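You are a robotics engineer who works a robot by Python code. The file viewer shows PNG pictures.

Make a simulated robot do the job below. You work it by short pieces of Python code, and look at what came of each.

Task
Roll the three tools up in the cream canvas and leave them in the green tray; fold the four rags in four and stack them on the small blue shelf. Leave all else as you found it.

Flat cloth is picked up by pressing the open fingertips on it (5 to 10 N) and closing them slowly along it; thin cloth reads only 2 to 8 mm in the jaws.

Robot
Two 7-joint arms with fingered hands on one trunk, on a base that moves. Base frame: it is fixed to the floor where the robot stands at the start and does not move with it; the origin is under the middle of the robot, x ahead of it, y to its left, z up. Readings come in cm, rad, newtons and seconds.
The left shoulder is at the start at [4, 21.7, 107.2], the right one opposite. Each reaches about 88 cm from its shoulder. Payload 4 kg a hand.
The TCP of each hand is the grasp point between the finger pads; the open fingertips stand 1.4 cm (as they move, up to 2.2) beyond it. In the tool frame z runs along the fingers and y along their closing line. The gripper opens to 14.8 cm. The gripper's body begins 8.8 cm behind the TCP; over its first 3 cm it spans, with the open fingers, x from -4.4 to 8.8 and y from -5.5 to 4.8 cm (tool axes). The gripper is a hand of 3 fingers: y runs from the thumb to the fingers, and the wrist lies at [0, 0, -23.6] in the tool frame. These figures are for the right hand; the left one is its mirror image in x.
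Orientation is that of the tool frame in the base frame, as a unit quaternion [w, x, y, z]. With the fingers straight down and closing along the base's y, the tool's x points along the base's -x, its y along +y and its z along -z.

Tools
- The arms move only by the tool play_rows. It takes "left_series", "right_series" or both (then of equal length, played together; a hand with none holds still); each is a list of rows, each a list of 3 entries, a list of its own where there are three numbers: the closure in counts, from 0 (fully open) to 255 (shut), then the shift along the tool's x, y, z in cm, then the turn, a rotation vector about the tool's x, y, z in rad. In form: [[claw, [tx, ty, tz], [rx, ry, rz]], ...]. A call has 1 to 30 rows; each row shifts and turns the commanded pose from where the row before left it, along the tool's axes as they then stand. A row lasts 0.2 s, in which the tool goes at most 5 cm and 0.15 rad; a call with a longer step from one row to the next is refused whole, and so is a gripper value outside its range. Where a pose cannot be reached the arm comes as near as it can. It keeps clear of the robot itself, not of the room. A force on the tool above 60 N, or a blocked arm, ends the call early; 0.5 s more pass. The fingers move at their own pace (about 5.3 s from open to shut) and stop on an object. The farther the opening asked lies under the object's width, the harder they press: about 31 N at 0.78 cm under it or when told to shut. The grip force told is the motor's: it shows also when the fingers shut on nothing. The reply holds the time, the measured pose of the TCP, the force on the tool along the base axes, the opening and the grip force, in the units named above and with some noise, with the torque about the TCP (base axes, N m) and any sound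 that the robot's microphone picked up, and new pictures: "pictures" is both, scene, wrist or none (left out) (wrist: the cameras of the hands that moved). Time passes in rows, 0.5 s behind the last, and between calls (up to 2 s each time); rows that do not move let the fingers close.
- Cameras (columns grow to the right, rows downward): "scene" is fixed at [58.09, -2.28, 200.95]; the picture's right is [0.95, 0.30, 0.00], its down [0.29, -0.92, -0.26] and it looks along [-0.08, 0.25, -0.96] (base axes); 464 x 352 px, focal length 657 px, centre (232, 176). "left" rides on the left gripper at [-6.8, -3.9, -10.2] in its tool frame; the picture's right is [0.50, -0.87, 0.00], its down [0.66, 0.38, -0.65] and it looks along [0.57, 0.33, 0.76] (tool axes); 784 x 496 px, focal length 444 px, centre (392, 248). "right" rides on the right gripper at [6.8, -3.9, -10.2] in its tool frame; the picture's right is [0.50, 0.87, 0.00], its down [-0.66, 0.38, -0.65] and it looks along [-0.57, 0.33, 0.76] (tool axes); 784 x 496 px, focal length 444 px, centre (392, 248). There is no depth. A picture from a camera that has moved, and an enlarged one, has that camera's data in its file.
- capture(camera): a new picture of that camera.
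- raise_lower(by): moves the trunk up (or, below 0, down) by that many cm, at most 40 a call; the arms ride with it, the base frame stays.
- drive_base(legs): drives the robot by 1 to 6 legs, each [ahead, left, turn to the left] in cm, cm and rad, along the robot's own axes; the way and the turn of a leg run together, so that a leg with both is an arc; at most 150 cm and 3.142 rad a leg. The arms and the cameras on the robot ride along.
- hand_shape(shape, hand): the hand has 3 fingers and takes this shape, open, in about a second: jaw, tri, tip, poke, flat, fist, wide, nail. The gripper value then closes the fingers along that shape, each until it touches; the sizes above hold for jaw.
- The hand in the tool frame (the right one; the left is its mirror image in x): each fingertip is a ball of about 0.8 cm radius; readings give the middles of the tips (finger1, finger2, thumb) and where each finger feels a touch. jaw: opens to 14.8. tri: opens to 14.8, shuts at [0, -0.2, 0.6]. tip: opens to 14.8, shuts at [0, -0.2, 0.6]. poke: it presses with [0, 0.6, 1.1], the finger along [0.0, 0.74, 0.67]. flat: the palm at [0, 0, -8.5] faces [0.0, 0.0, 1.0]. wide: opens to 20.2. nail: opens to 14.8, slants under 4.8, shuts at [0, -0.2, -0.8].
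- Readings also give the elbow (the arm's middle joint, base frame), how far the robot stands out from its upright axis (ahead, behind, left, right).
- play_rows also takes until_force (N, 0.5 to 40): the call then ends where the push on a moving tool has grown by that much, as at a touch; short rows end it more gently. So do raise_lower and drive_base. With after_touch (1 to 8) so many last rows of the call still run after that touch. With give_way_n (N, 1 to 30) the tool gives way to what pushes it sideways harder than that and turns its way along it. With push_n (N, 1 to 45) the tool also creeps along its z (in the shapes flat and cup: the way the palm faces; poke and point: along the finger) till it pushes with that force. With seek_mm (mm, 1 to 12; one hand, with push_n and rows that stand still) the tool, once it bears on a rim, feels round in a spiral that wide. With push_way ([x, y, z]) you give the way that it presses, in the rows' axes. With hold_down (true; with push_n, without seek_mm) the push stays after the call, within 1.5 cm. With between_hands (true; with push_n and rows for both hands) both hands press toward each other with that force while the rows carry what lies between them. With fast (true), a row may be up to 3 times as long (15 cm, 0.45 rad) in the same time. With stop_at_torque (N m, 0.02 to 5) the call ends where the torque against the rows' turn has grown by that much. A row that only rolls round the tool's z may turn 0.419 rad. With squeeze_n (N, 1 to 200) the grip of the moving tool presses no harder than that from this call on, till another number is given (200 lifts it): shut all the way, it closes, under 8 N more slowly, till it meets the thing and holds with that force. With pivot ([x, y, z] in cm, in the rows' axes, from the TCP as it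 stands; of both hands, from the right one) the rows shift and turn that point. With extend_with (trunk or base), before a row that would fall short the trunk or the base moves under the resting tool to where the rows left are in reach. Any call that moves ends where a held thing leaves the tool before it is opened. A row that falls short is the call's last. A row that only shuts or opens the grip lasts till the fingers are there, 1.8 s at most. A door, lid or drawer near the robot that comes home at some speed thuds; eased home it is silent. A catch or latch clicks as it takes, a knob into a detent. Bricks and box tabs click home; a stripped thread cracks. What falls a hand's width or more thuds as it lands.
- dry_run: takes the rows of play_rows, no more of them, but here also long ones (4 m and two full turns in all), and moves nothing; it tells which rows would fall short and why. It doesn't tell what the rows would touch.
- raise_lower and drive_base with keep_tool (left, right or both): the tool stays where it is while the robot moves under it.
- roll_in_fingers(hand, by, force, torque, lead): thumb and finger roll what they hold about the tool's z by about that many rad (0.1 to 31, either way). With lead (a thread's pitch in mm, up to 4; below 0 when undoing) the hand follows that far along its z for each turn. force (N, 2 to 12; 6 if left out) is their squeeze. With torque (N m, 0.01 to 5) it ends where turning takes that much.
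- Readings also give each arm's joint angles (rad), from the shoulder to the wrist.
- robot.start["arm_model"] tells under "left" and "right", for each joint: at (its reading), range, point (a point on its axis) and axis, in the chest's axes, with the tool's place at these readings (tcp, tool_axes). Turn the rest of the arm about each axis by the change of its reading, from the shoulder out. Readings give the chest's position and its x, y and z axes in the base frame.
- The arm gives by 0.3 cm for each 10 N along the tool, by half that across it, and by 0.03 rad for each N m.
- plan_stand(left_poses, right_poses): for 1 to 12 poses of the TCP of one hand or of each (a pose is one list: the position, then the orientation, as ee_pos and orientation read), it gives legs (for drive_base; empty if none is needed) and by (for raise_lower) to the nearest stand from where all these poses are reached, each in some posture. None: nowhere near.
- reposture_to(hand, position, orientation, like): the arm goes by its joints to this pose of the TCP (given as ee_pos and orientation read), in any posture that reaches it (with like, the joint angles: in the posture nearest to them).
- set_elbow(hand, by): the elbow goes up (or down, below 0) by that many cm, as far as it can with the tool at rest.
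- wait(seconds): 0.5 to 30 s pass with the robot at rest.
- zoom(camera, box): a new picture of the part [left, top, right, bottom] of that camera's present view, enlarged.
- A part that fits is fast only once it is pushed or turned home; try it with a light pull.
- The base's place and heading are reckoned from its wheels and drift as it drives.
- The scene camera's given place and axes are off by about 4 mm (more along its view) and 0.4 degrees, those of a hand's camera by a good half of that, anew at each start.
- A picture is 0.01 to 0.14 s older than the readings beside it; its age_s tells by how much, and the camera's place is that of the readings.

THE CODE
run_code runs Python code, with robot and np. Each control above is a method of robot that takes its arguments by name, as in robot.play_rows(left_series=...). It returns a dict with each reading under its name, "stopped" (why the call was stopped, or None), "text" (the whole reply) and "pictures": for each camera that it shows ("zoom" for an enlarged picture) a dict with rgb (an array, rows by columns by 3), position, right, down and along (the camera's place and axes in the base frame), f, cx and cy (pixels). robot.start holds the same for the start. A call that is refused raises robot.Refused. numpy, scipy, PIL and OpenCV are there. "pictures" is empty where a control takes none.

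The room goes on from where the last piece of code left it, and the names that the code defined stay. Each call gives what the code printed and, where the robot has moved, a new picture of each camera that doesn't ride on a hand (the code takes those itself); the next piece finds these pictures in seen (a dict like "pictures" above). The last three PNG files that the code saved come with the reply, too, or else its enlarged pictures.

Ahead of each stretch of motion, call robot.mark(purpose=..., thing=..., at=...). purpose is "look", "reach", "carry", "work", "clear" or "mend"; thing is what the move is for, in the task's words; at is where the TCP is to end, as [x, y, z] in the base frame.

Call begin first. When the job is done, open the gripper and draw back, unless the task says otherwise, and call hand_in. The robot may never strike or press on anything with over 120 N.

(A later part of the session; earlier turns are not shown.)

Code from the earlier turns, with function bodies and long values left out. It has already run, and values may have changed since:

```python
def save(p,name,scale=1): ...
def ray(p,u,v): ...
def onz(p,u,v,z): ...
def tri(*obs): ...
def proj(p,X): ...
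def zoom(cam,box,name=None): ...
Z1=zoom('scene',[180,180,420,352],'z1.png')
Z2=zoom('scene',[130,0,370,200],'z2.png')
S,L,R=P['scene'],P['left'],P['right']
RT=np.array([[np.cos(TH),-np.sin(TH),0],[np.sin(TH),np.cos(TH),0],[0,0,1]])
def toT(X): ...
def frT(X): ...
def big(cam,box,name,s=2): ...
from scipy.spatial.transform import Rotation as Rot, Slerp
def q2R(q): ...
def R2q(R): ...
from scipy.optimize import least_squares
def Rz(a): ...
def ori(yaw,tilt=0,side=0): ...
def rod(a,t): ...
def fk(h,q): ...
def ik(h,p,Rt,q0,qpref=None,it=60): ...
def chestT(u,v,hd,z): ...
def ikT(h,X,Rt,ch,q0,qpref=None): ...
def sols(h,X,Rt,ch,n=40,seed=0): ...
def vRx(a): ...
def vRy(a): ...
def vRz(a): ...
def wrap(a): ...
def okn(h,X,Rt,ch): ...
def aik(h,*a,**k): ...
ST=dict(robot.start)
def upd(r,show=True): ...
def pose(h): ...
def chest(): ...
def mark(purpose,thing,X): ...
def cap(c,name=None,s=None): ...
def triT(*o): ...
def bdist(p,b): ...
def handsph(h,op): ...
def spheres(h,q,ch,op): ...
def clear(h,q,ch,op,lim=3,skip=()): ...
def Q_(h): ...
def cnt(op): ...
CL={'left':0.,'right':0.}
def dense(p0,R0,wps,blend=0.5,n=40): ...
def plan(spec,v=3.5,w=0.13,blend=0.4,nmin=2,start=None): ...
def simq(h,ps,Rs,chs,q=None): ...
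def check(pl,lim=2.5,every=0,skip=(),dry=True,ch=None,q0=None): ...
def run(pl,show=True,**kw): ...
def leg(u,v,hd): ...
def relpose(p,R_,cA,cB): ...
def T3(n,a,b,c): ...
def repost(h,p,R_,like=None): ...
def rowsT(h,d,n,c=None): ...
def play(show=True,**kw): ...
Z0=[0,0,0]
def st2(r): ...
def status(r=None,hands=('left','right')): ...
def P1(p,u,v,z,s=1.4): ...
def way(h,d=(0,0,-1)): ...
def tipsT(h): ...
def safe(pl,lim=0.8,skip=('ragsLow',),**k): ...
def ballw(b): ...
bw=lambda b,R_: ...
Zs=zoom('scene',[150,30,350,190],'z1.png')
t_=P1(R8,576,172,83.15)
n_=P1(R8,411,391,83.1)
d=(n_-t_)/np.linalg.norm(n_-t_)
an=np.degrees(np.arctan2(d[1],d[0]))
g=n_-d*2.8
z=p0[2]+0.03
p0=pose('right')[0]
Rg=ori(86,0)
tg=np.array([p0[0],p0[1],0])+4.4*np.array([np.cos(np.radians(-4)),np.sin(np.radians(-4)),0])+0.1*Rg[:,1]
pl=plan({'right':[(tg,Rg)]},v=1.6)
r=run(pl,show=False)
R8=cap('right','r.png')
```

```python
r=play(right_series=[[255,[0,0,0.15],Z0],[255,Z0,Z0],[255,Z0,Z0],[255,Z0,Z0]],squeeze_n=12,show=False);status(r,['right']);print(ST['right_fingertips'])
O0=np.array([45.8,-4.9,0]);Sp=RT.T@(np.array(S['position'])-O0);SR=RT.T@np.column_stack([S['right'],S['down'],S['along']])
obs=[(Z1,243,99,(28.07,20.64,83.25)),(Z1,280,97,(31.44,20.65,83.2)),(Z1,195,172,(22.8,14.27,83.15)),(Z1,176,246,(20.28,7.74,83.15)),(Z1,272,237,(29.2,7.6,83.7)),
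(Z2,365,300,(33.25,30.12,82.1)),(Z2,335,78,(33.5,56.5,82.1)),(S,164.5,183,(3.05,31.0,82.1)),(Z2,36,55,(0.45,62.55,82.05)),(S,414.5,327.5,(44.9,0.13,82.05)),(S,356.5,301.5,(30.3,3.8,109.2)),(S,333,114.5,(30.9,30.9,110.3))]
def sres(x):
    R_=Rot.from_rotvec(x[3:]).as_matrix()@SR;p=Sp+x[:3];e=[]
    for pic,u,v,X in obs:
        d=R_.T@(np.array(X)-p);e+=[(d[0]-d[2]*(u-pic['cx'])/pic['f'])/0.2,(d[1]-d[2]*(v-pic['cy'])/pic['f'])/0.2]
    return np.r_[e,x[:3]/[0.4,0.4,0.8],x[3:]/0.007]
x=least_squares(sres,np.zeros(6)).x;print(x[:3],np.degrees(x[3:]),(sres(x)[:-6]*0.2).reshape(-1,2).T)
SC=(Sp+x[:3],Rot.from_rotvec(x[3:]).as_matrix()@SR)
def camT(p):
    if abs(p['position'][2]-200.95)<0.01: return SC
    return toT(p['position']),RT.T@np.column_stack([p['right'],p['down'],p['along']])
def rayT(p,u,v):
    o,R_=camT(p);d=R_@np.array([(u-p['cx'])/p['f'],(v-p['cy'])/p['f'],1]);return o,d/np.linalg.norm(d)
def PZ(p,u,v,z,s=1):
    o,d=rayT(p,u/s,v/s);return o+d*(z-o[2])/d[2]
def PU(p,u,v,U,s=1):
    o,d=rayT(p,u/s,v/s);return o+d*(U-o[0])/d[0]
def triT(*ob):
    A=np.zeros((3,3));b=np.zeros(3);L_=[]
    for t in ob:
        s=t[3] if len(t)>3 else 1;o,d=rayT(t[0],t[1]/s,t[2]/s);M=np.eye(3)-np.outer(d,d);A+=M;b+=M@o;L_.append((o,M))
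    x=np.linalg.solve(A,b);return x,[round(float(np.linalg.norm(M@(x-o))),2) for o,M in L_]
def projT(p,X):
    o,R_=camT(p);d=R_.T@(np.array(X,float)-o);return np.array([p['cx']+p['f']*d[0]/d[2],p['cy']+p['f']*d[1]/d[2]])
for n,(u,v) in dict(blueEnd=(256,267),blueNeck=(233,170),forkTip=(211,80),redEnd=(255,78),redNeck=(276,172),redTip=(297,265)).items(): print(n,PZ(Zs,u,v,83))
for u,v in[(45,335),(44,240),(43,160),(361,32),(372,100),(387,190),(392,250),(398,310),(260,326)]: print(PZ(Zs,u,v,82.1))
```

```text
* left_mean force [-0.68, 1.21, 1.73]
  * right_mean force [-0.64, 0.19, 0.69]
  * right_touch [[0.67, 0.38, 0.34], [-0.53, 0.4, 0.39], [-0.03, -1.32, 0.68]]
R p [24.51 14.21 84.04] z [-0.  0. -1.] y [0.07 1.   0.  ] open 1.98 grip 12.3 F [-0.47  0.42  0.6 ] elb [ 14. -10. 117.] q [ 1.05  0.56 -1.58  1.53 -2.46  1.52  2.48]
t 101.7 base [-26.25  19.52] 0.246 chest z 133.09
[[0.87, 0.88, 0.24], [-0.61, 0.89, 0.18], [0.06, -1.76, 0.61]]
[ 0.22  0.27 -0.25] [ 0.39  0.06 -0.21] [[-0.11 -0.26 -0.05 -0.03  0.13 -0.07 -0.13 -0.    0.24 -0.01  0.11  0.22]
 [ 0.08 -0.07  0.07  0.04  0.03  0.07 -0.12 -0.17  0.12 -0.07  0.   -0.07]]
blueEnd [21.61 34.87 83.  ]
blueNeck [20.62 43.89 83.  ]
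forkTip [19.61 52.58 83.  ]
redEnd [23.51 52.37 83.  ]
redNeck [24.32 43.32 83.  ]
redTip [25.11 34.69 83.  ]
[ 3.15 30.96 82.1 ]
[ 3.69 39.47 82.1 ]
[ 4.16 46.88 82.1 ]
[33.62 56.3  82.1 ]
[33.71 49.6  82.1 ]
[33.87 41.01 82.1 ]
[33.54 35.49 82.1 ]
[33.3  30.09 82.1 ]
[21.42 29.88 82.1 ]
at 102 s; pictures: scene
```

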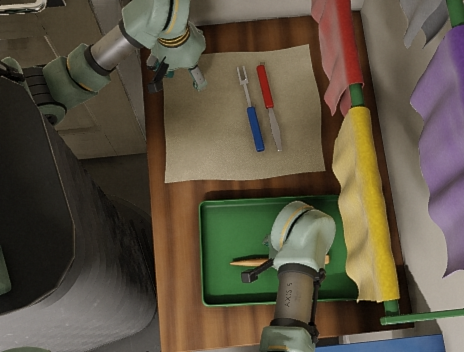

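```python
Rg=pose('right')[1];Rp=ori(185.5,0,3)
mark('carry','wooden dibber',(21.8,45.1,84.9))
pl=plan({'right':[((23,15,88.5),Rg),((19.5,27,90),ori(130)),((20,40,89),ori(178)),((21.8,45.1,87.3),Rp),((21.8,45.1,85.7),Rp)]},v=3,w=0.13)
if safe(pl):
    r=run(pl,show=False);status(r,['right'])
    R8=cap('right','r.png')
```

```text
right 18 rows; end q [ 1.16 -0.38 -1.8   0.44 -2.04  1.37  0.62] elb [  7.85  21.93 119.52] maxerr 0.02 close: {'ragsLow': ('wrist', -1.7, 0)}
dry: ['every row is in reach']
SAFE
  * right_touch [[0.74, 0.17, 0.51], [-0.59, 0.15, 0.54], [0.03, -1.33, 0.55]]
R p [21.67 45.09 85.6 ] z [ 0.01  0.05 -1.  ] y [-1.   -0.1  -0.01] open 1.83 grip 12.1 F [0.15 1.13 0.8 ] elb [  9.  21. 120.] q [ 1.18 -0.33 -1.8   0.58 -2.08  1.37  0.72]
t 106.7 base [-26.25  19.52] 0.246 chest z 133.09
at 107 s; pictures: scene, r.png
```

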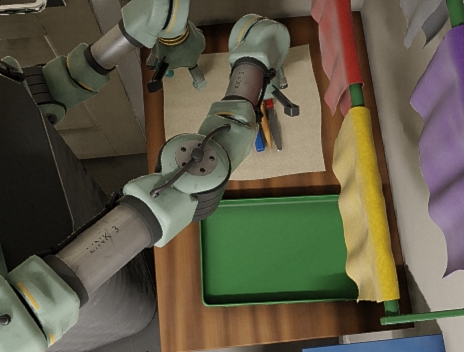

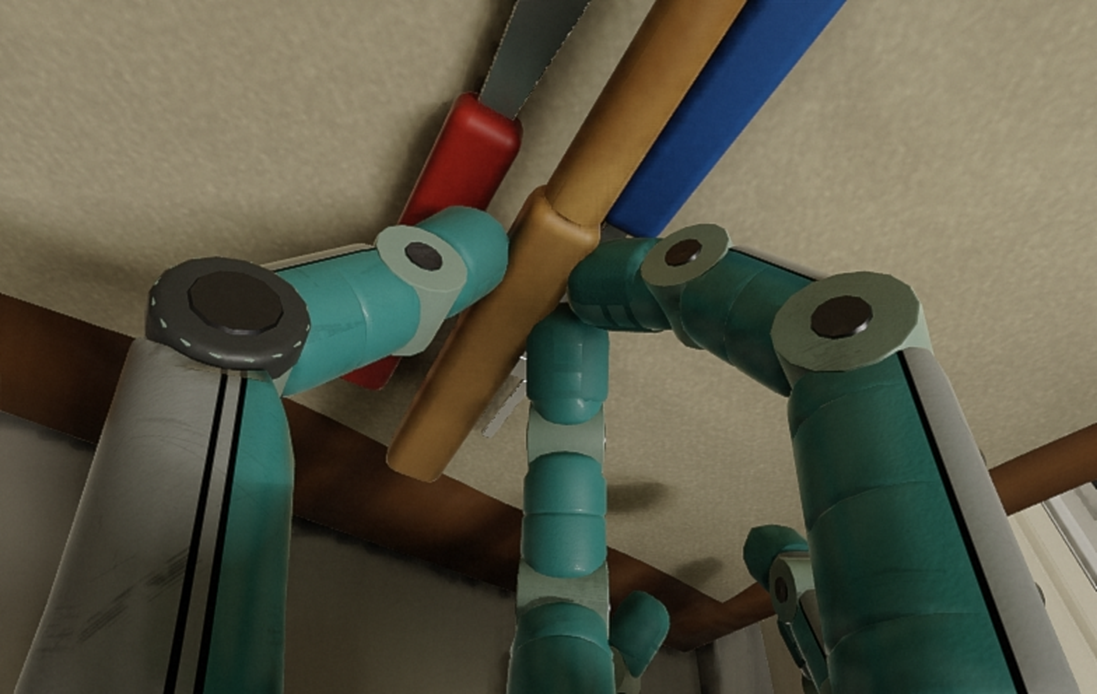

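```python
r=play(right_series=rowsT('right',(0.25,0,-0.4),1)+rowsT('right',(0,0,-1.5),6),until_force=3,show=False);status(r,['right'])
R8=cap('right','r.png')
```

```text
STOPPED: stopped in row 4 (right hand): the force on the tool changed by as much as was asked; the commanded pose now lies on the row's line, as far along as the tool got
  * right_touch [[0.78, 0.19, 0.53], [-0.6, 0.25, 0.48], [0.13, -1.5, 0.69]]
R p [21.99 45.16 84.96] z [ 0.01  0.05 -1.  ] y [-1.   -0.1  -0.01] open 1.86 grip 12.0 F [-0.98 -0.02  3.5 ] elb [  8.  21. 119.] q [ 1.16 -0.36 -1.79  0.49 -2.07  1.35  0.67]
t 108.0 base [-26.25  19.51] 0.246 chest z 133.09
at 108 s; pictures: scene, r.png
```

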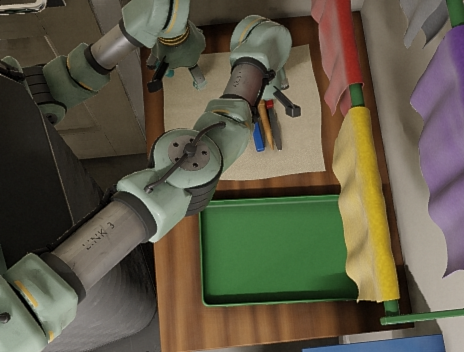

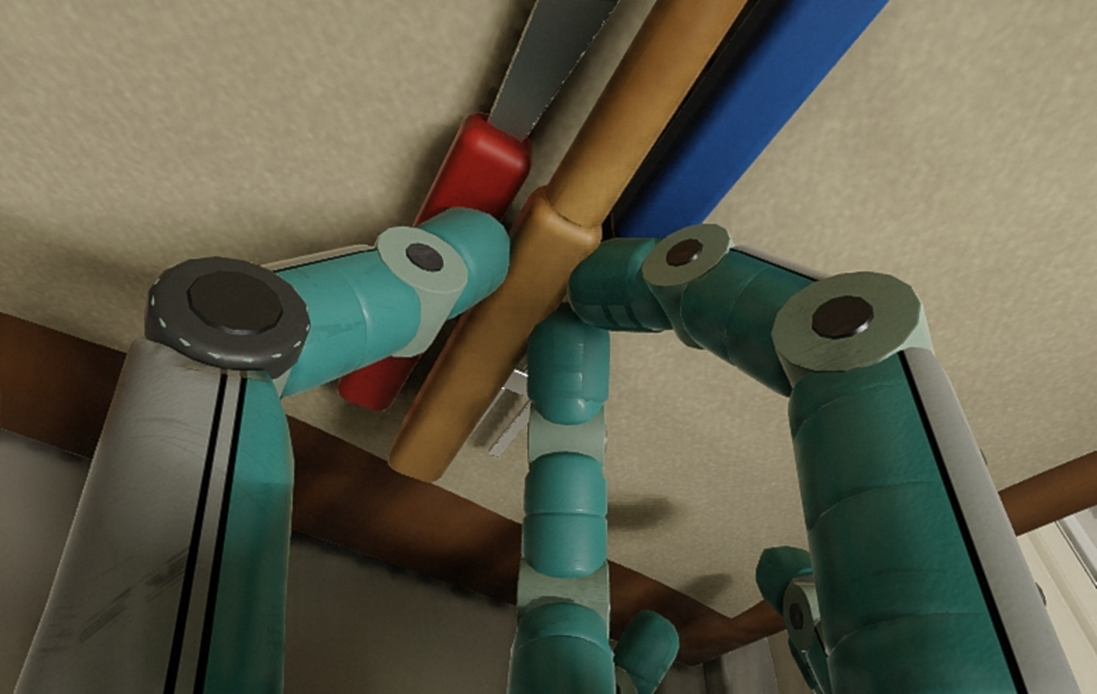

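```python
mark('work','the three tools',(20.4,44.3,85.2))
r=play(right_series=[[cnt(10.5),[0,0,-0.25],Z0]]+[[cnt(10.5),Z0,Z0]],show=False)
pl=plan({'right':[((20.5,44.3,85.3),ori(182,0,0))]},v=0.6,w=0.03)
r=run(pl,show=False);status(r,['right']);print(tipsT('right'))
R8=cap('right','r.png')
```

```text
R p [20.46 44.32 85.38] z [ 0.  0. -1.] y [-1.   -0.04 -0.  ] open 10.35 grip 0.0 F [-0.06  0.89  0.2 ] elb [  9.  20. 120.] q [ 1.18 -0.32 -1.83  0.63 -2.1   1.41  0.82]
t 111.6 base [-26.25  19.52] 0.246 chest z 133.09
[[17.69 39.06 84.75]
 [17.29 49.41 84.77]
 [26.48 44.52 84.77]]
at 112 s; pictures: scene, r.png
```

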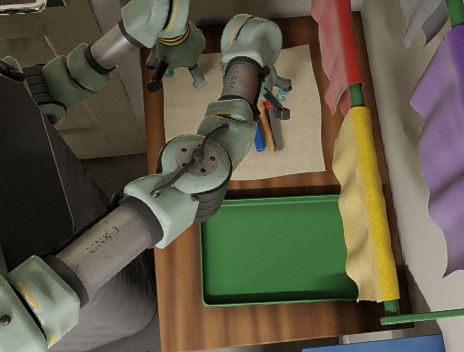

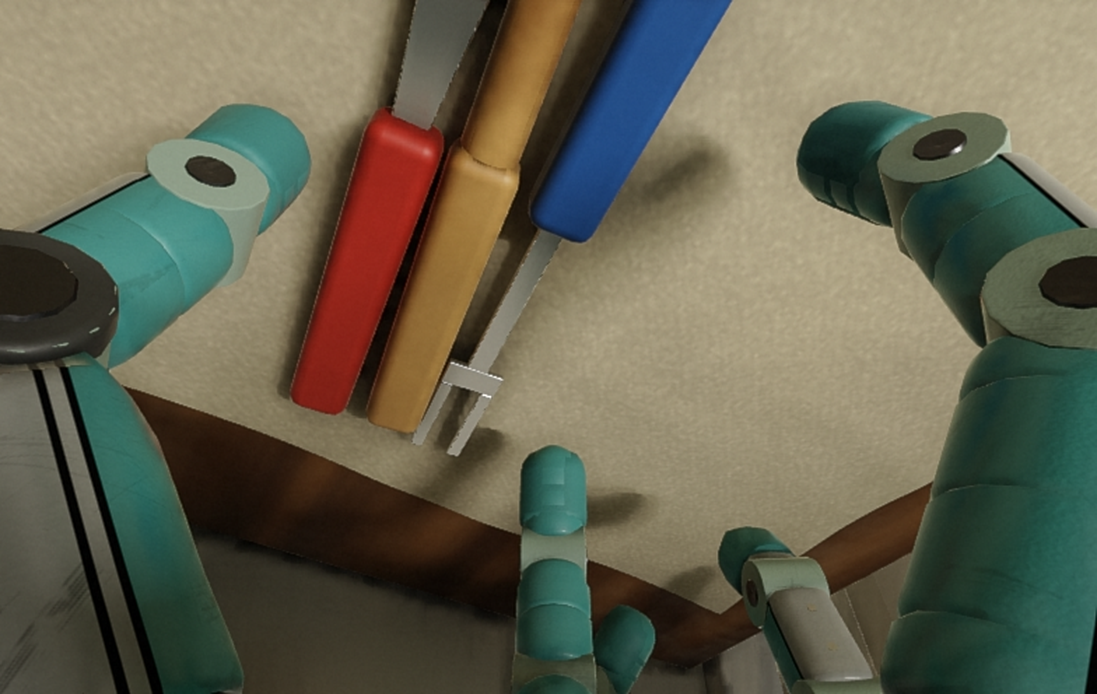

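```python
mark('work','the three tools',(21.0,44.3,83.75))
pl=plan({'right':[((21.0,44.3,83.75),ori(178,0,0))]},v=0.7,w=0.03)
r=run(pl,show=False,until_force=4)
r=play(right_series=[[cnt(6.2),Z0,Z0]]*3,squeeze_n=3,show=False);status(r,['right']);print(tipsT('right'))
R8=cap('right','r.png')
```

```text
* left_mean force [0.04, 0.72, -0.16]
  * right_mean force [-0.44, -0.01, 1.04]
  * right_touch [[3.45, 1.25, 0.59], [-3.55, 1.39, 0.89], [0.12, -3.12, 0.56]]
R p [20.97 44.35 83.68] z [-0. -0. -1.] y [-1.    0.03  0.  ] open 6.2 grip 0.0 F [-0.32  0.03  1.1 ] elb [  7.  23. 119.] q [ 1.13 -0.4  -1.82  0.41 -2.08  1.39  0.76]
t 115.0 base [-26.25  19.52] 0.246 chest z 133.09
[[18.74 41.04 83.07]
 [19.1  47.83 83.02]
 [24.85 44.24 83.13]]
at 115 s; pictures: scene, r.png
```

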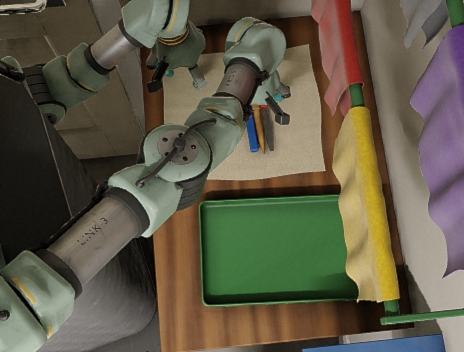

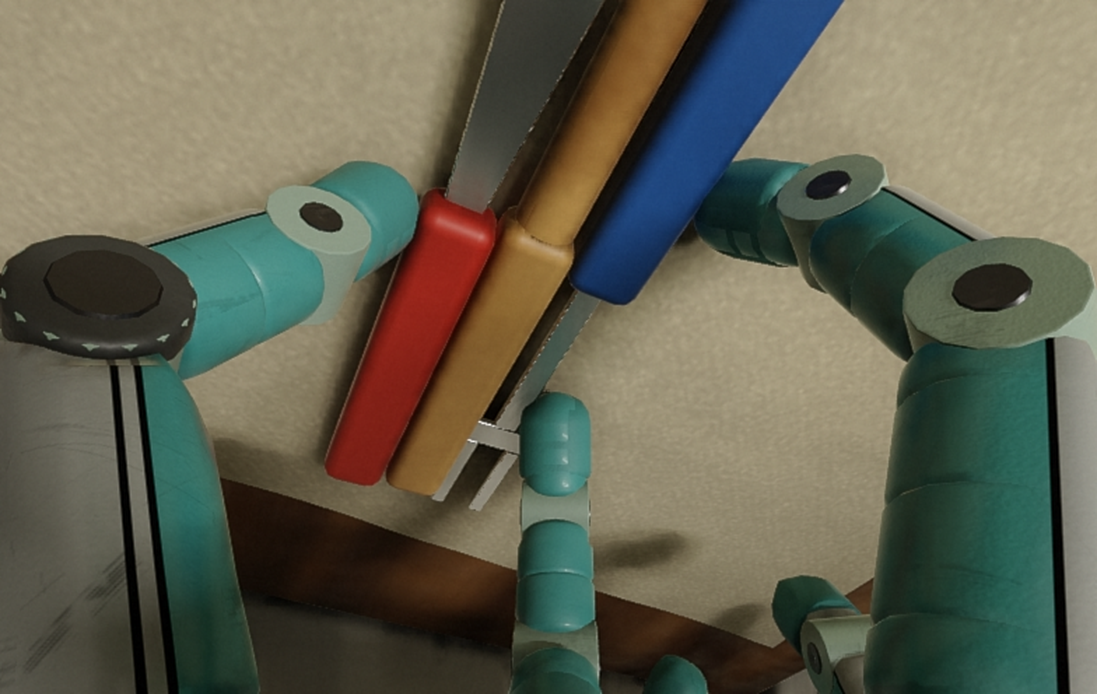

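```python
_check=check
def check(pl,lim=2.5,every=0,skip=(),dry=True,ch=None,q0=None):
    sims=_check(pl,lim,every,skip,dry,ch,q0);n=len(next(iter(sims.values())));best=(99,)
    for i in range(n):
        S_={}
        for h in('left','right'):
            q,op=(sims[h][i][0],14.8*(1-pl[h]['cs'][i]/255)) if h in sims else ((q0 or {}).get(h,Q_(h)),ST[h+'_opening'])
            S_[h]=spheres(h,q,ch or chest(),op)
        D=np.linalg.norm(S_['left'][0][:,None]-S_['right'][0][None],axis=2)-S_['left'][1][:,None]-S_['right'][1][None]
        a,b=np.unravel_index(D.argmin(),D.shape)
        if D[a,b]<best[0]: best=(round(float(D[a,b]),1),S_['left'][2][a],S_['right'][2][b],i)
    print('arm-arm',best);return sims
pR,RR_=pose('right');pL,RL=pose('left')
pl=plan({'right':[(pR+[0,0,3.5],RR_,cnt(8)),((23,37,92),ori(180,14),cnt(5)),((29.5,34.5,95.5),ori(180,24))],
         'left':[(pL+[1,0.3,1],ori(0,9)),((18,52.5,91),ori(0,18)),((29.5,52.5,95.5),ori(0,24))]},v=3,w=0.1)
sm=check(pl)
c0=chest();c1=(c0[0]-[0,0,9],c0[1]);q0={h:sm[h][-1][0] for h in sm}
st={'right':(np.array([29.5,34.5,86.5]),ori(180,24)),'left':(np.array([29.5,52.5,86.5]),ori(0,24))}
wp=lambda v,y,u0:[((u0,v,84.8),ori(y,0)),((u0,v,83.5),ori(y,0)),((28.7,v,83.5),ori(y,0)),((26.5,v,86.5),ori(y,15)),((23,v,87),ori(y,32)),((21.5,v,85.3),ori(y,40))]
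pl2=plan({'right':wp(34.5,180,29.6),'left':wp(52.5,0,31.3)},start=st,v=2,w=0.1);sm2=check(pl2,dry=False,ch=c1,q0=q0,every=3)
```

```text
right 10 rows; end q [ 1.44  0.06 -1.92  1.38 -2.5   1.47  1.33] elb [ 17.52   8.67 127.4 ] maxerr 4.86 close: {'ragsLow': ('body', -0.5, 10)}
left 10 rows; end q [ 0.65 -0.23  0.3   1.5   2.23  2.09  1.94] elb [ -2.66  39.88 106.46] maxerr 0.01 close: {'ragsLow': ('body', -0.5, 10)}
dry: ['every row is in reach']
arm-arm (3.2, 'fing', 'fing', 3)
   0 [ 1.44  0.06 -1.92  1.38 -2.5   1.47  1.33] [ 17.52   8.67 118.39] 0.0 {}
   3 [ 1.41  0.04 -1.84  1.15 -2.23  1.45  1.02] [ 17.2    9.19 117.42] 0.0 {'ragsLow': ('wrist', -2.6)}
   6 [ 1.35 -0.02 -1.8   0.87 -2.04  1.5   0.73] [ 16.08  11.42 115.6 ] 0.02 {'ragsLow': ('wrist', -3.8)}
   9 [ 1.42  0.06 -1.86  1.27 -2.25  1.46  1.13] [ 17.44   8.63 117.9 ] 0.01 {'ragsLow': ('wrist', -0.2)}
   12 [ 1.48  0.03 -2.    1.6  -2.6   1.55  1.55] [ 17.48   9.53 119.78] 0.0 {}
   15 [ 1.5  -0.11 -2.22  1.71 -2.84  1.68  1.86] [ 15.82  14.17 120.  ] 0.02 {}
right 15 rows; end q [ 1.5  -0.11 -2.22  1.71 -2.84  1.68  1.86] elb [ 15.82  14.17 120.  ] maxerr 0.02 close: {'ragsLow': ('wrist', -5.1, 5)}
   0 [ 0.65 -0.23  0.3   1.5   2.23  2.09  1.94] [-2.66 39.88 97.46] 0.0 {}
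   3 [ 0.81 -0.18  0.26  1.17  2.11  2.2   1.97] [  1.07  42.51 101.49] 0.0 {'ragsLow': ('wrist', -3.5)}
   6 [ 0.96 -0.15  0.27  0.8   2.09  2.13  2.08] [  3.85  44.4  105.76] 0.0 {'ragsLow': ('wrist', -3.8)}
   9 [ 0.71 -0.16  0.21  1.37  2.03  2.38  1.84] [-1.29 42.39 98.79] 0.01 {'ragsLow': ('wrist', -0.2)}
   12 [ 0.5  -0.23  0.29  1.78  2.21  2.24  1.82] [-6.74 39.01 94.2 ] 0.0 {}
   15 [ 0.33 -0.32  0.43  1.96  2.53  1.92  1.83] [-11.8   34.63  91.86] 0.0 {}
left 15 rows; end q [ 0.33 -0.32  0.43  1.96  2.53  1.92  1.83] elb [-11.8   34.63  91.86] maxerr 0.02 close: {'ragsLow': ('wrist', -5.4, 4)}
arm-arm (3.5, 'fore', 'wrist', 15)
at 115 s; pictures: scene
```

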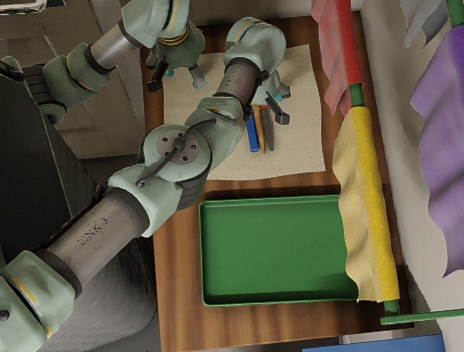

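```python
mark('reach','cream canvas',(29.2,34.5,86.5))
r=play(right_series=[[cnt(8),Z0,Z0]],show=False)
pl=plan({'right':[(pR+[-0.3,-0.5,3.5],RR_,cnt(8)),((23,37,92),ori(180,14),cnt(5)),((29.2,34.5,95.5),ori(180,24))],
         'left':[(pL+[0.3,0.3,1],ori(0,9)),((17,52.5,91),ori(0,18)),((29.2,52.5,95.5),ori(0,24))]},v=3,w=0.1)
r=run(pl,show=False)
r=upd(robot.raise_lower(by=-9))
R9=cap('right','r.png');L9=cap('left','l.png')
```

```text
L p [29.14 52.47 86.61] z [ 0.4  -0.   -0.91] y [ 0.91 -0.    0.4 ] open 4.93 grip 0.1 F [ 0.54 -0.77  1.8 ] elb [-3. 40. 97.] q [ 0.64 -0.23  0.29  1.55  2.21  2.14  1.91]
R p [29.14 34.45 86.74] z [ 0.41 -0.   -0.91] y [-0.91  0.01 -0.41] open 4.9 grip 0.1 F [ 0.88 -0.48  1.5 ] elb [ 18.   9. 120.] q [ 1.48  0.05 -1.96  1.43 -2.49  1.46  1.39]
t 121.1 base [-26.24  19.52] 0.246 chest z 124.07
at 121 s; pictures: scene, r.png, l.png
```

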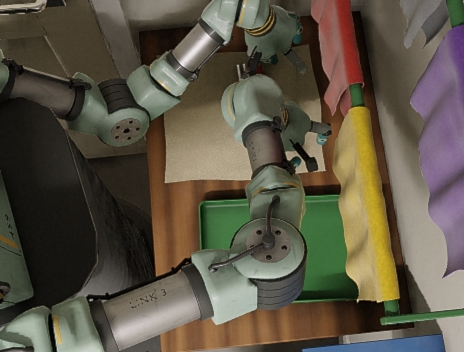

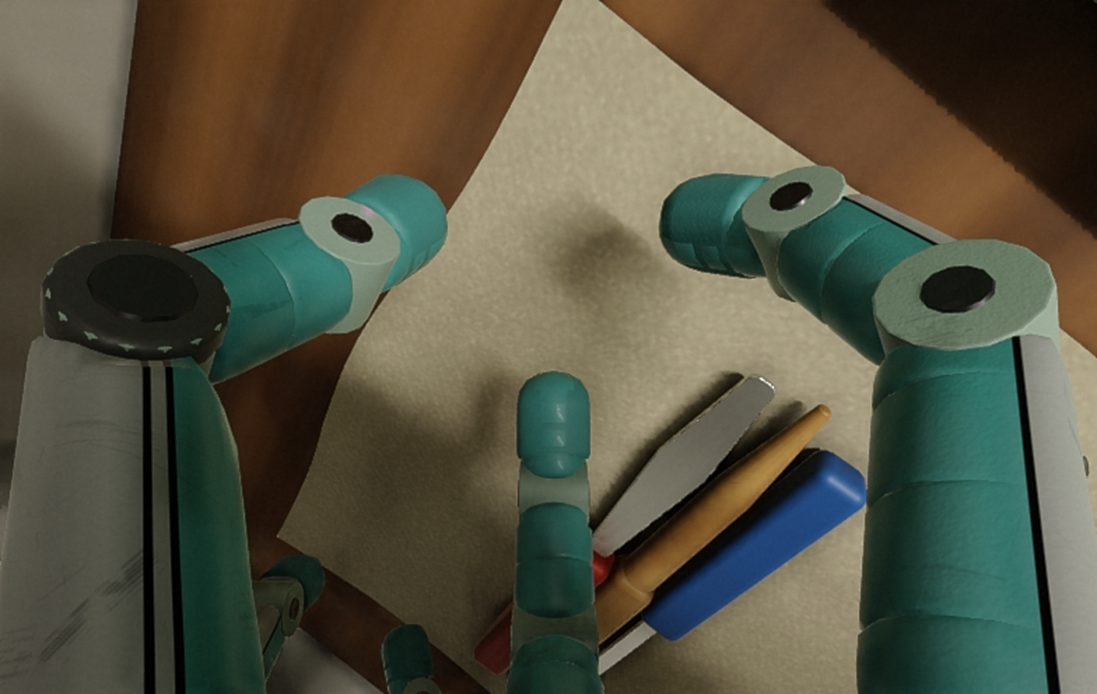

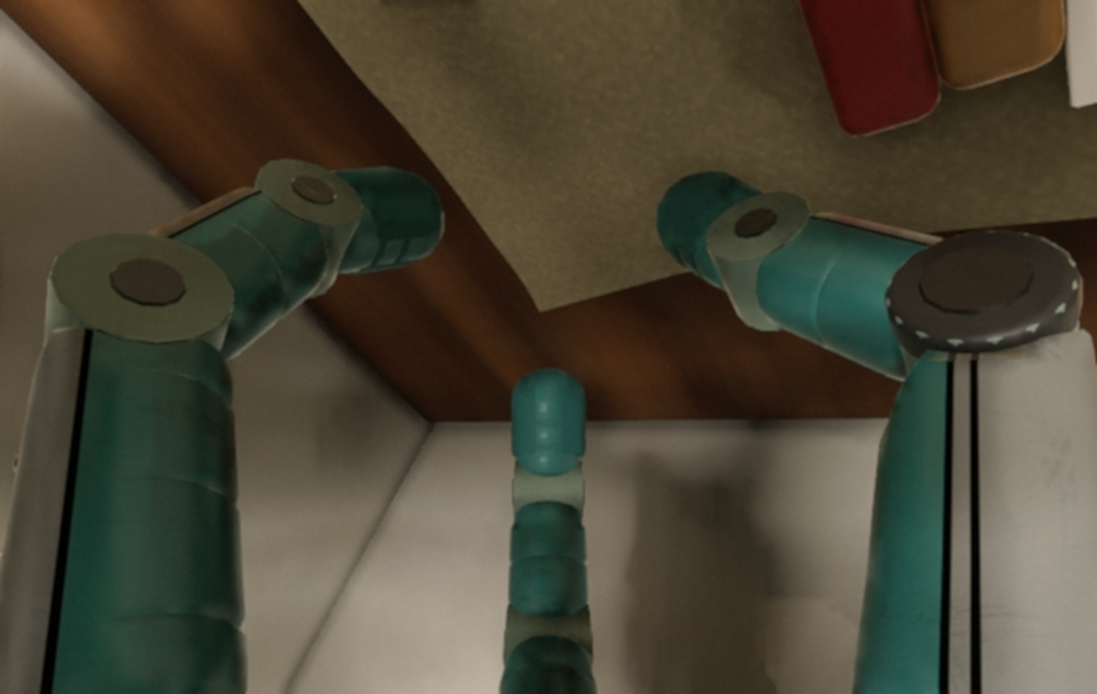

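```python
for u,v in[(560,5),(510,105),(450,210),(350,350),(278,537)]: print('R',PZ(R9,u,v,82.1,1.4))
for u,v in[(541,311),(410,135),(300,3)]: print('L',PZ(L9,u,v,82.1,1.4))
print(ST['left_fingertips'],ST['right_fingertips'])
```

```text
R [33.37 30.45 82.1 ]
R [33.33 33.07 82.1 ]
R [33.47 36.62 82.1 ]
R [34.38 43.64 82.1 ]
R [33.66 56.37 82.1 ]
L [33.84 56.36 82.1 ]
L [33.87 49.56 82.1 ]
L [34.2  45.79 82.1 ]
[[-2.86, 1.67, 0.53], [2.84, 1.54, 0.59], [0.08, -3.33, 0.57]] [[2.95, 1.57, 0.52], [-2.87, 1.66, 0.62], [0.01, -3.34, 0.6]]
at 121 s; pictures: none, as the robot has not moved
```

```python
mark('reach','cream canvas',(29.4,34.5,83.5))
pl=plan({'right':[((29.4,34.5,85.3),ori(180,4)),((29.4,34.5,84.1),ori(180,0))],'left':[((31.3,52.5,85.3),ori(0,4)),((31.5,52.5,84.1),ori(0,0))]},v=1.5,w=0.09)
if safe(pl):
    r=run(pl,show=False)
    c=int(round(CL['left']))
    r=play(left_series=rowsT('left',(0,0,-0.5),2)+[[c,Z0,Z0]]*5,right_series=rowsT('right',(0,0,-0.5),2)+[[c,Z0,Z0]]*5,push_n=7)
    print(tipsT('left'),tipsT('right'))
    R9=cap('right','r.png');L9=cap('left','l.png')
```

```text
right 6 rows; end q [ 1.38 -0.02 -1.83  0.88 -2.    1.49  0.74] elb [ 16.31  11.38 116.32] maxerr 0.01 close: {'ragsLow': ('wrist', -5.1, 5)}
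left 6 rows; end q [ 1.01 -0.14  0.29  0.72  2.11  2.09  2.12] elb [  4.68  44.68 107.19] maxerr 0.01 close: {'ragsLow': ('wrist', -5.5, 4)}
dry: ['every row is in reach']
arm-arm (4.2, 'cam', 'body', 6)
SAFE
  * left_mean force [-0.48, 1.11, 8.32]
  * right_mean force [-0.28, -0.29, 7.35]
L p [31.51 52.53 83.56] z [ 0.01 -0.   -1.  ] y [1.   0.01 0.01] open 4.8 grip 0.1 F [0.25 1.09 6.8 ] elb [  4.  44. 107.] q [ 0.99 -0.16  0.31  0.76  2.08  2.09  2.1 ]
R p [29.41 34.58 83.53] z [ 0.  0. -1.] y [-1. -0.  0.] open 4.93 grip 0.1 F [ 0.03 -0.45  7.9 ] elb [ 16.  11. 116.] q [ 1.37 -0.02 -1.83  0.9  -2.01  1.48  0.75]
t 125.9 base [-26.24  19.52] 0.246 chest z 124.1
[[33.27 49.75 82.96]
 [33.03 55.38 82.98]
 [28.36 52.46 82.97]] [[27.85 31.76 82.93]
 [27.65 37.49 82.94]
 [32.75 34.58 82.93]]
at 126 s; pictures: scene, r.png, l.png
```

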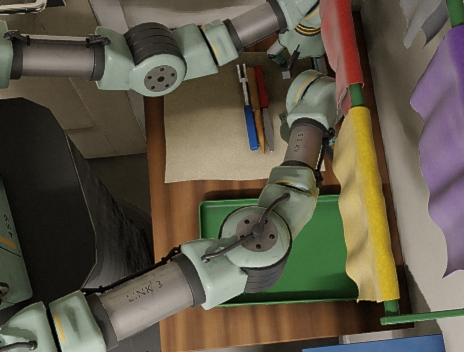

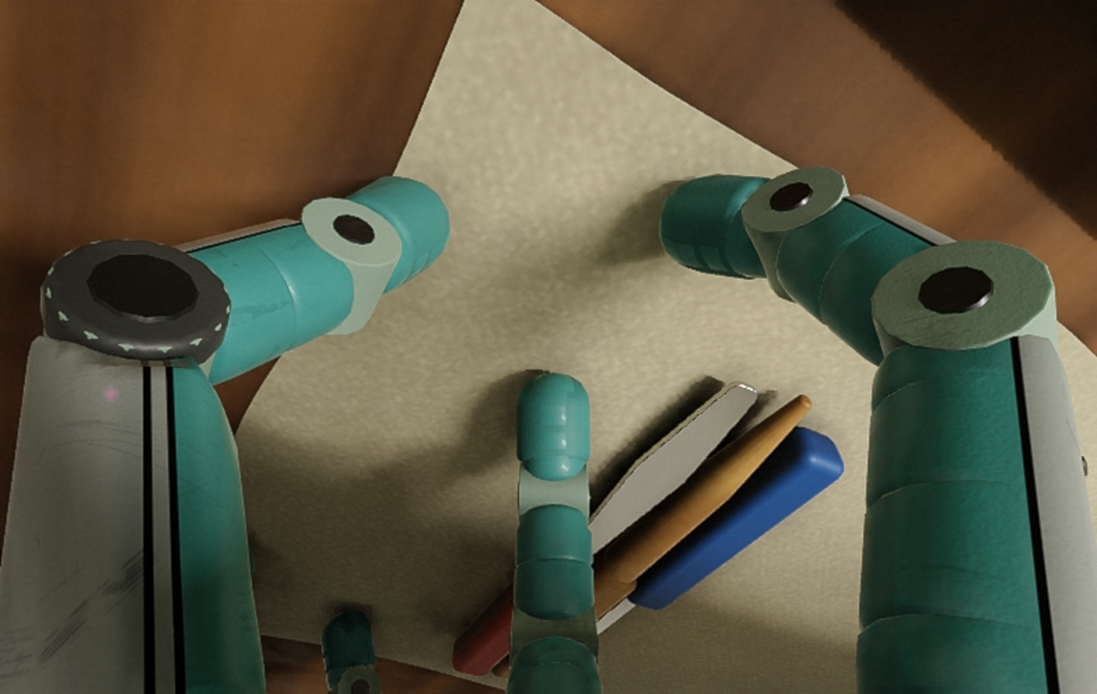

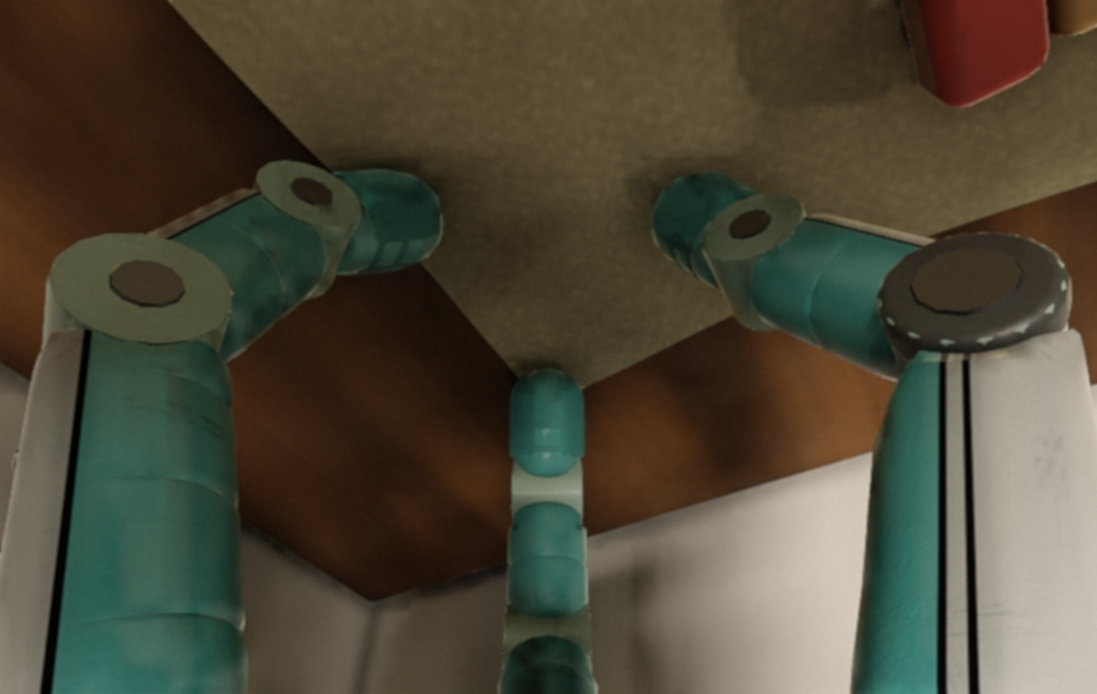

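```python
mark('work','cream canvas',(28.3,34.5,83.5))
r=play(left_series=rowsT('left',(-2.4,0,0),9,255)+[[255,Z0,Z0]]*3,right_series=rowsT('right',(-1.1,0,0),9,255)+[[255,Z0,Z0]]*3,push_n=7,squeeze_n=20)
print(ST['left_fingertips'],ST['right_fingertips'])
R9=cap('right','r.png');L9=cap('left','l.png')
```

```text
* left_mean force [0.86, 0.68, 6.62]
  * right_mean force [0.35, 1.69, 6.69]
L p [29.13 52.37 83.49] z [ 0.01 -0.   -1.  ] y [1.   0.   0.01] open 0.47 grip 20.0 F [0.8  0.09 6.1 ] elb [  2.  43. 103.] q [ 0.88 -0.17  0.27  0.98  2.    2.27  1.96]
R p [28.35 34.64 83.53] z [-0.  0. -1.] y [-1. -0.  0.] open 0.47 grip 20.2 F [1.23 1.87 5.4 ] elb [ 16.  11. 116.] q [ 1.37  0.   -1.83  0.97 -2.02  1.48  0.81]
t 128.9 base [-26.25  19.52] 0.246 chest z 124.09
[[-1.15, 0.65, 0.15], [0.66, 0.88, 0.69], [0.1, -0.3, 0.52]] [[0.86, 0.67, 0.55], [-1.11, 0.64, 0.21], [-0.02, -0.49, 0.59]]
at 129 s; pictures: scene, r.png, l.png
```

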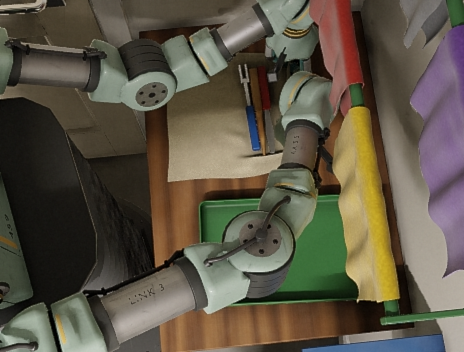

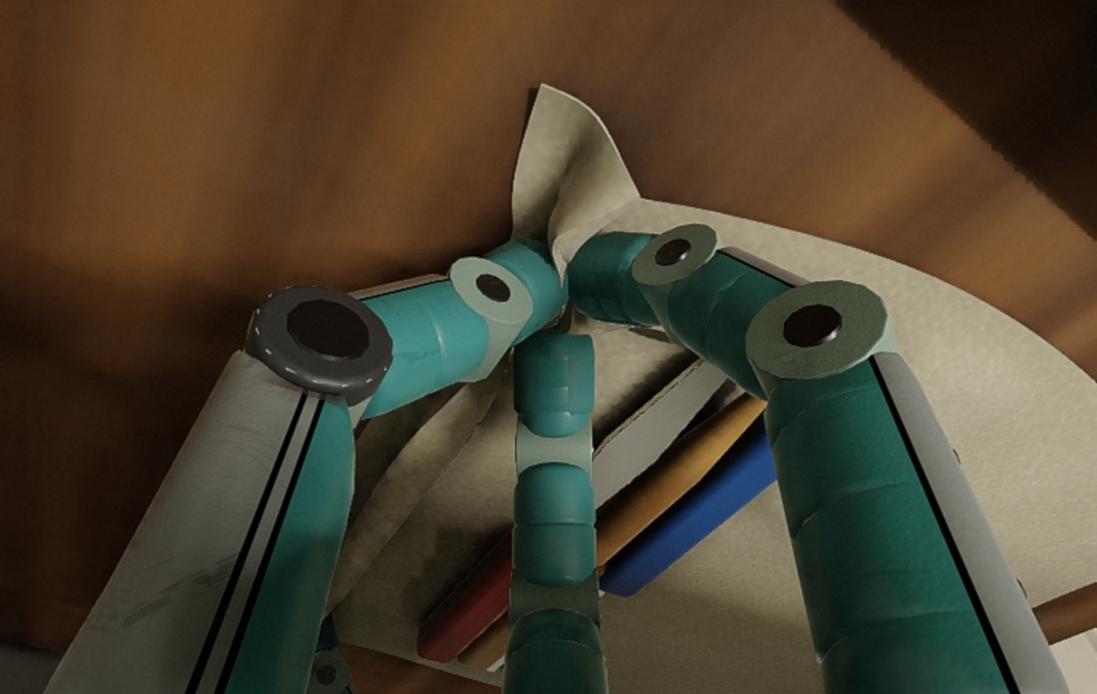

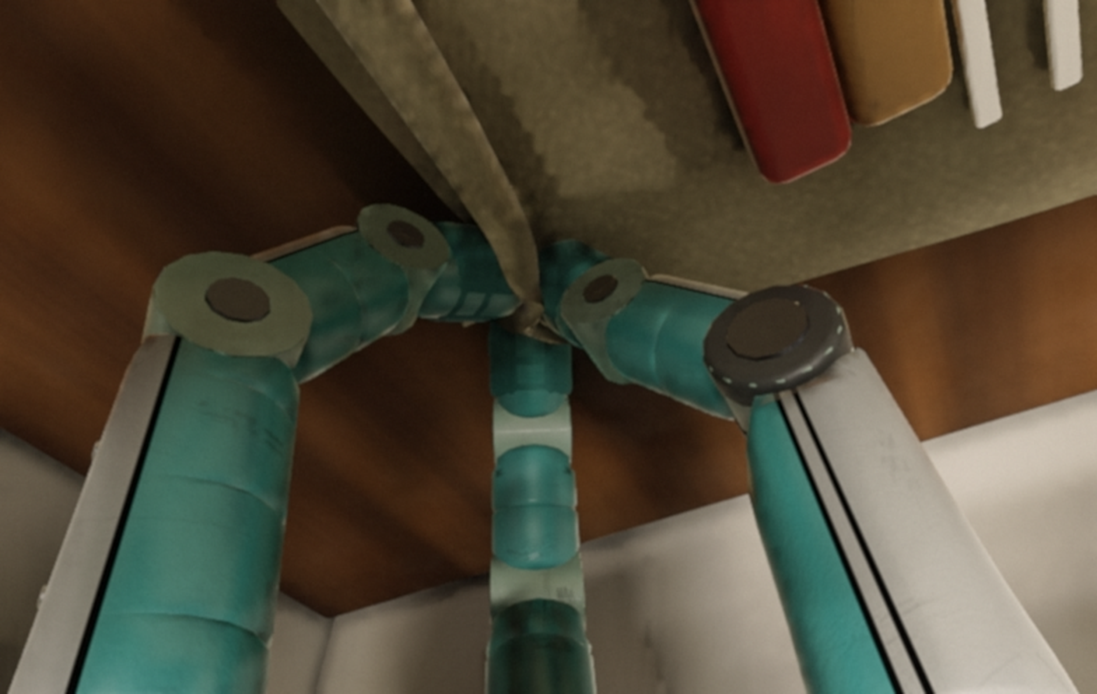

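```python
mark('work','cream canvas',(21.2,34.6,85.7))
wp=lambda v,y,du:[((27.6+du,v,85.4),ori(y,12)),((25,v,87.1),ori(y,26)),((22.4,v,86.7),ori(y,36)),((21.1,v,85.7),ori(y,40))]
pl=plan({'right':wp(34.6,180,0),'left':wp(52.4,0,0.5)},v=1.2,w=0.06)
if safe(pl):
    r=run(pl)
    R9=cap('right','r.png');L9=cap('left','l.png')
```

```text
right 13 rows; end q [ 1.51 -0.12 -2.21  1.72 -2.84  1.7   1.86] elb [ 15.77  14.25 120.18] maxerr 0.02 close: {'ragsLow': ('wrist', -3.9, 1)}
left 13 rows; end q [ 0.33 -0.34  0.45  1.98  2.51  1.95  1.79] elb [-11.57  34.03  92.09] maxerr 0.0 close: {'ragsLow': ('wrist', -4.0, 1)}
dry: ['every row is in reach']
arm-arm (3.1, 'fore', 'wrist', 13)
SAFE
L p [20.88 52.56 85.55] z [ 0.64 -0.   -0.77] y [ 0.77 -0.    0.64] open 0.37 grip 19.9 F [ 1.03 -2.94  2.6 ] elb [-17.  44.  89.] q [0.23 0.   0.09 2.   2.72 1.9  2.26]
R p [21.01 34.63 85.48] z [ 0.64  0.   -0.77] y [-0.77 -0.   -0.64] open 0.47 grip 19.5 F [1.72 1.23 2.4 ] elb [ 16.  14. 120.] q [ 1.5  -0.11 -2.2   1.74 -2.87  1.72  1.85]
t 132.9 base [-26.25  19.52] 0.246 chest z 124.14
at 133 s; pictures: scene, r.png, l.png
```

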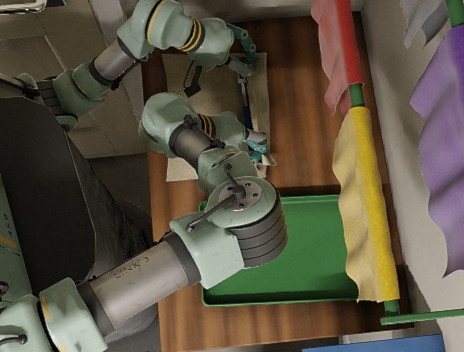

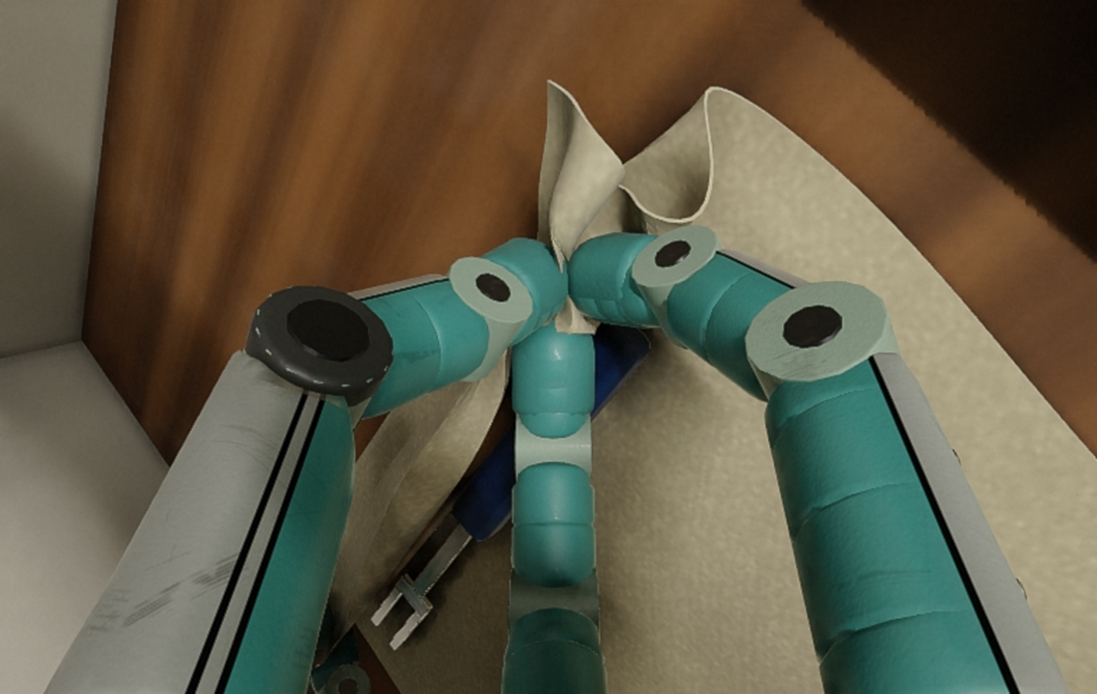

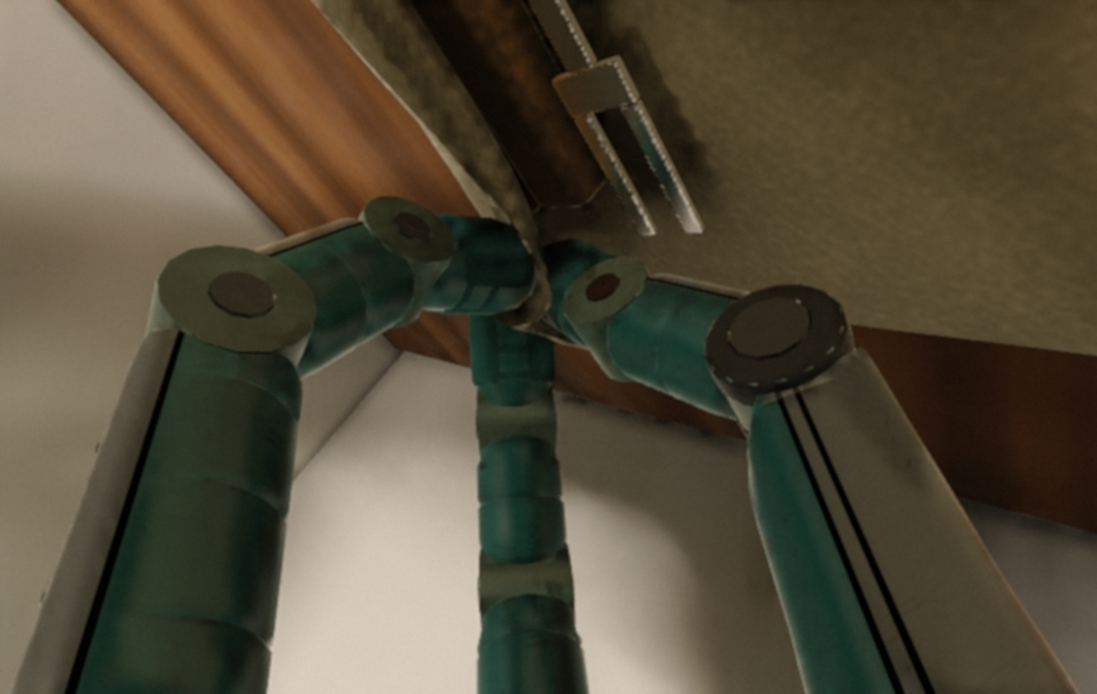

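```python
Zs=big('scene',[190,30,320,190],'z1.png')
Zq=zoom('right',[330,30,600,260],'z2.png')
print(PZ(Zq,*projT(Zq,(24,31,83)),83))
for u,v in[(404,578),(470,535),(645,340),(390,645)]: print(PZ(R9,u,v,83,1.4))
for u,v in[(712,90),(800,150),(1000,350)]: print('edge',PZ(R9,u,v,82.2,1.4))
```

```text
[24. 31. 83.]
[20.31 48.83 83.  ]
[19.54 44.33 83.  ]
[19.51 34.8  83.  ]
[19.02 52.46 83.  ]
edge [22.1  29.92 82.2 ]
edge [19.85 29.72 82.2 ]
edge [14.61 30.12 82.2 ]
at 133 s; pictures: z1.png, z2.png
```

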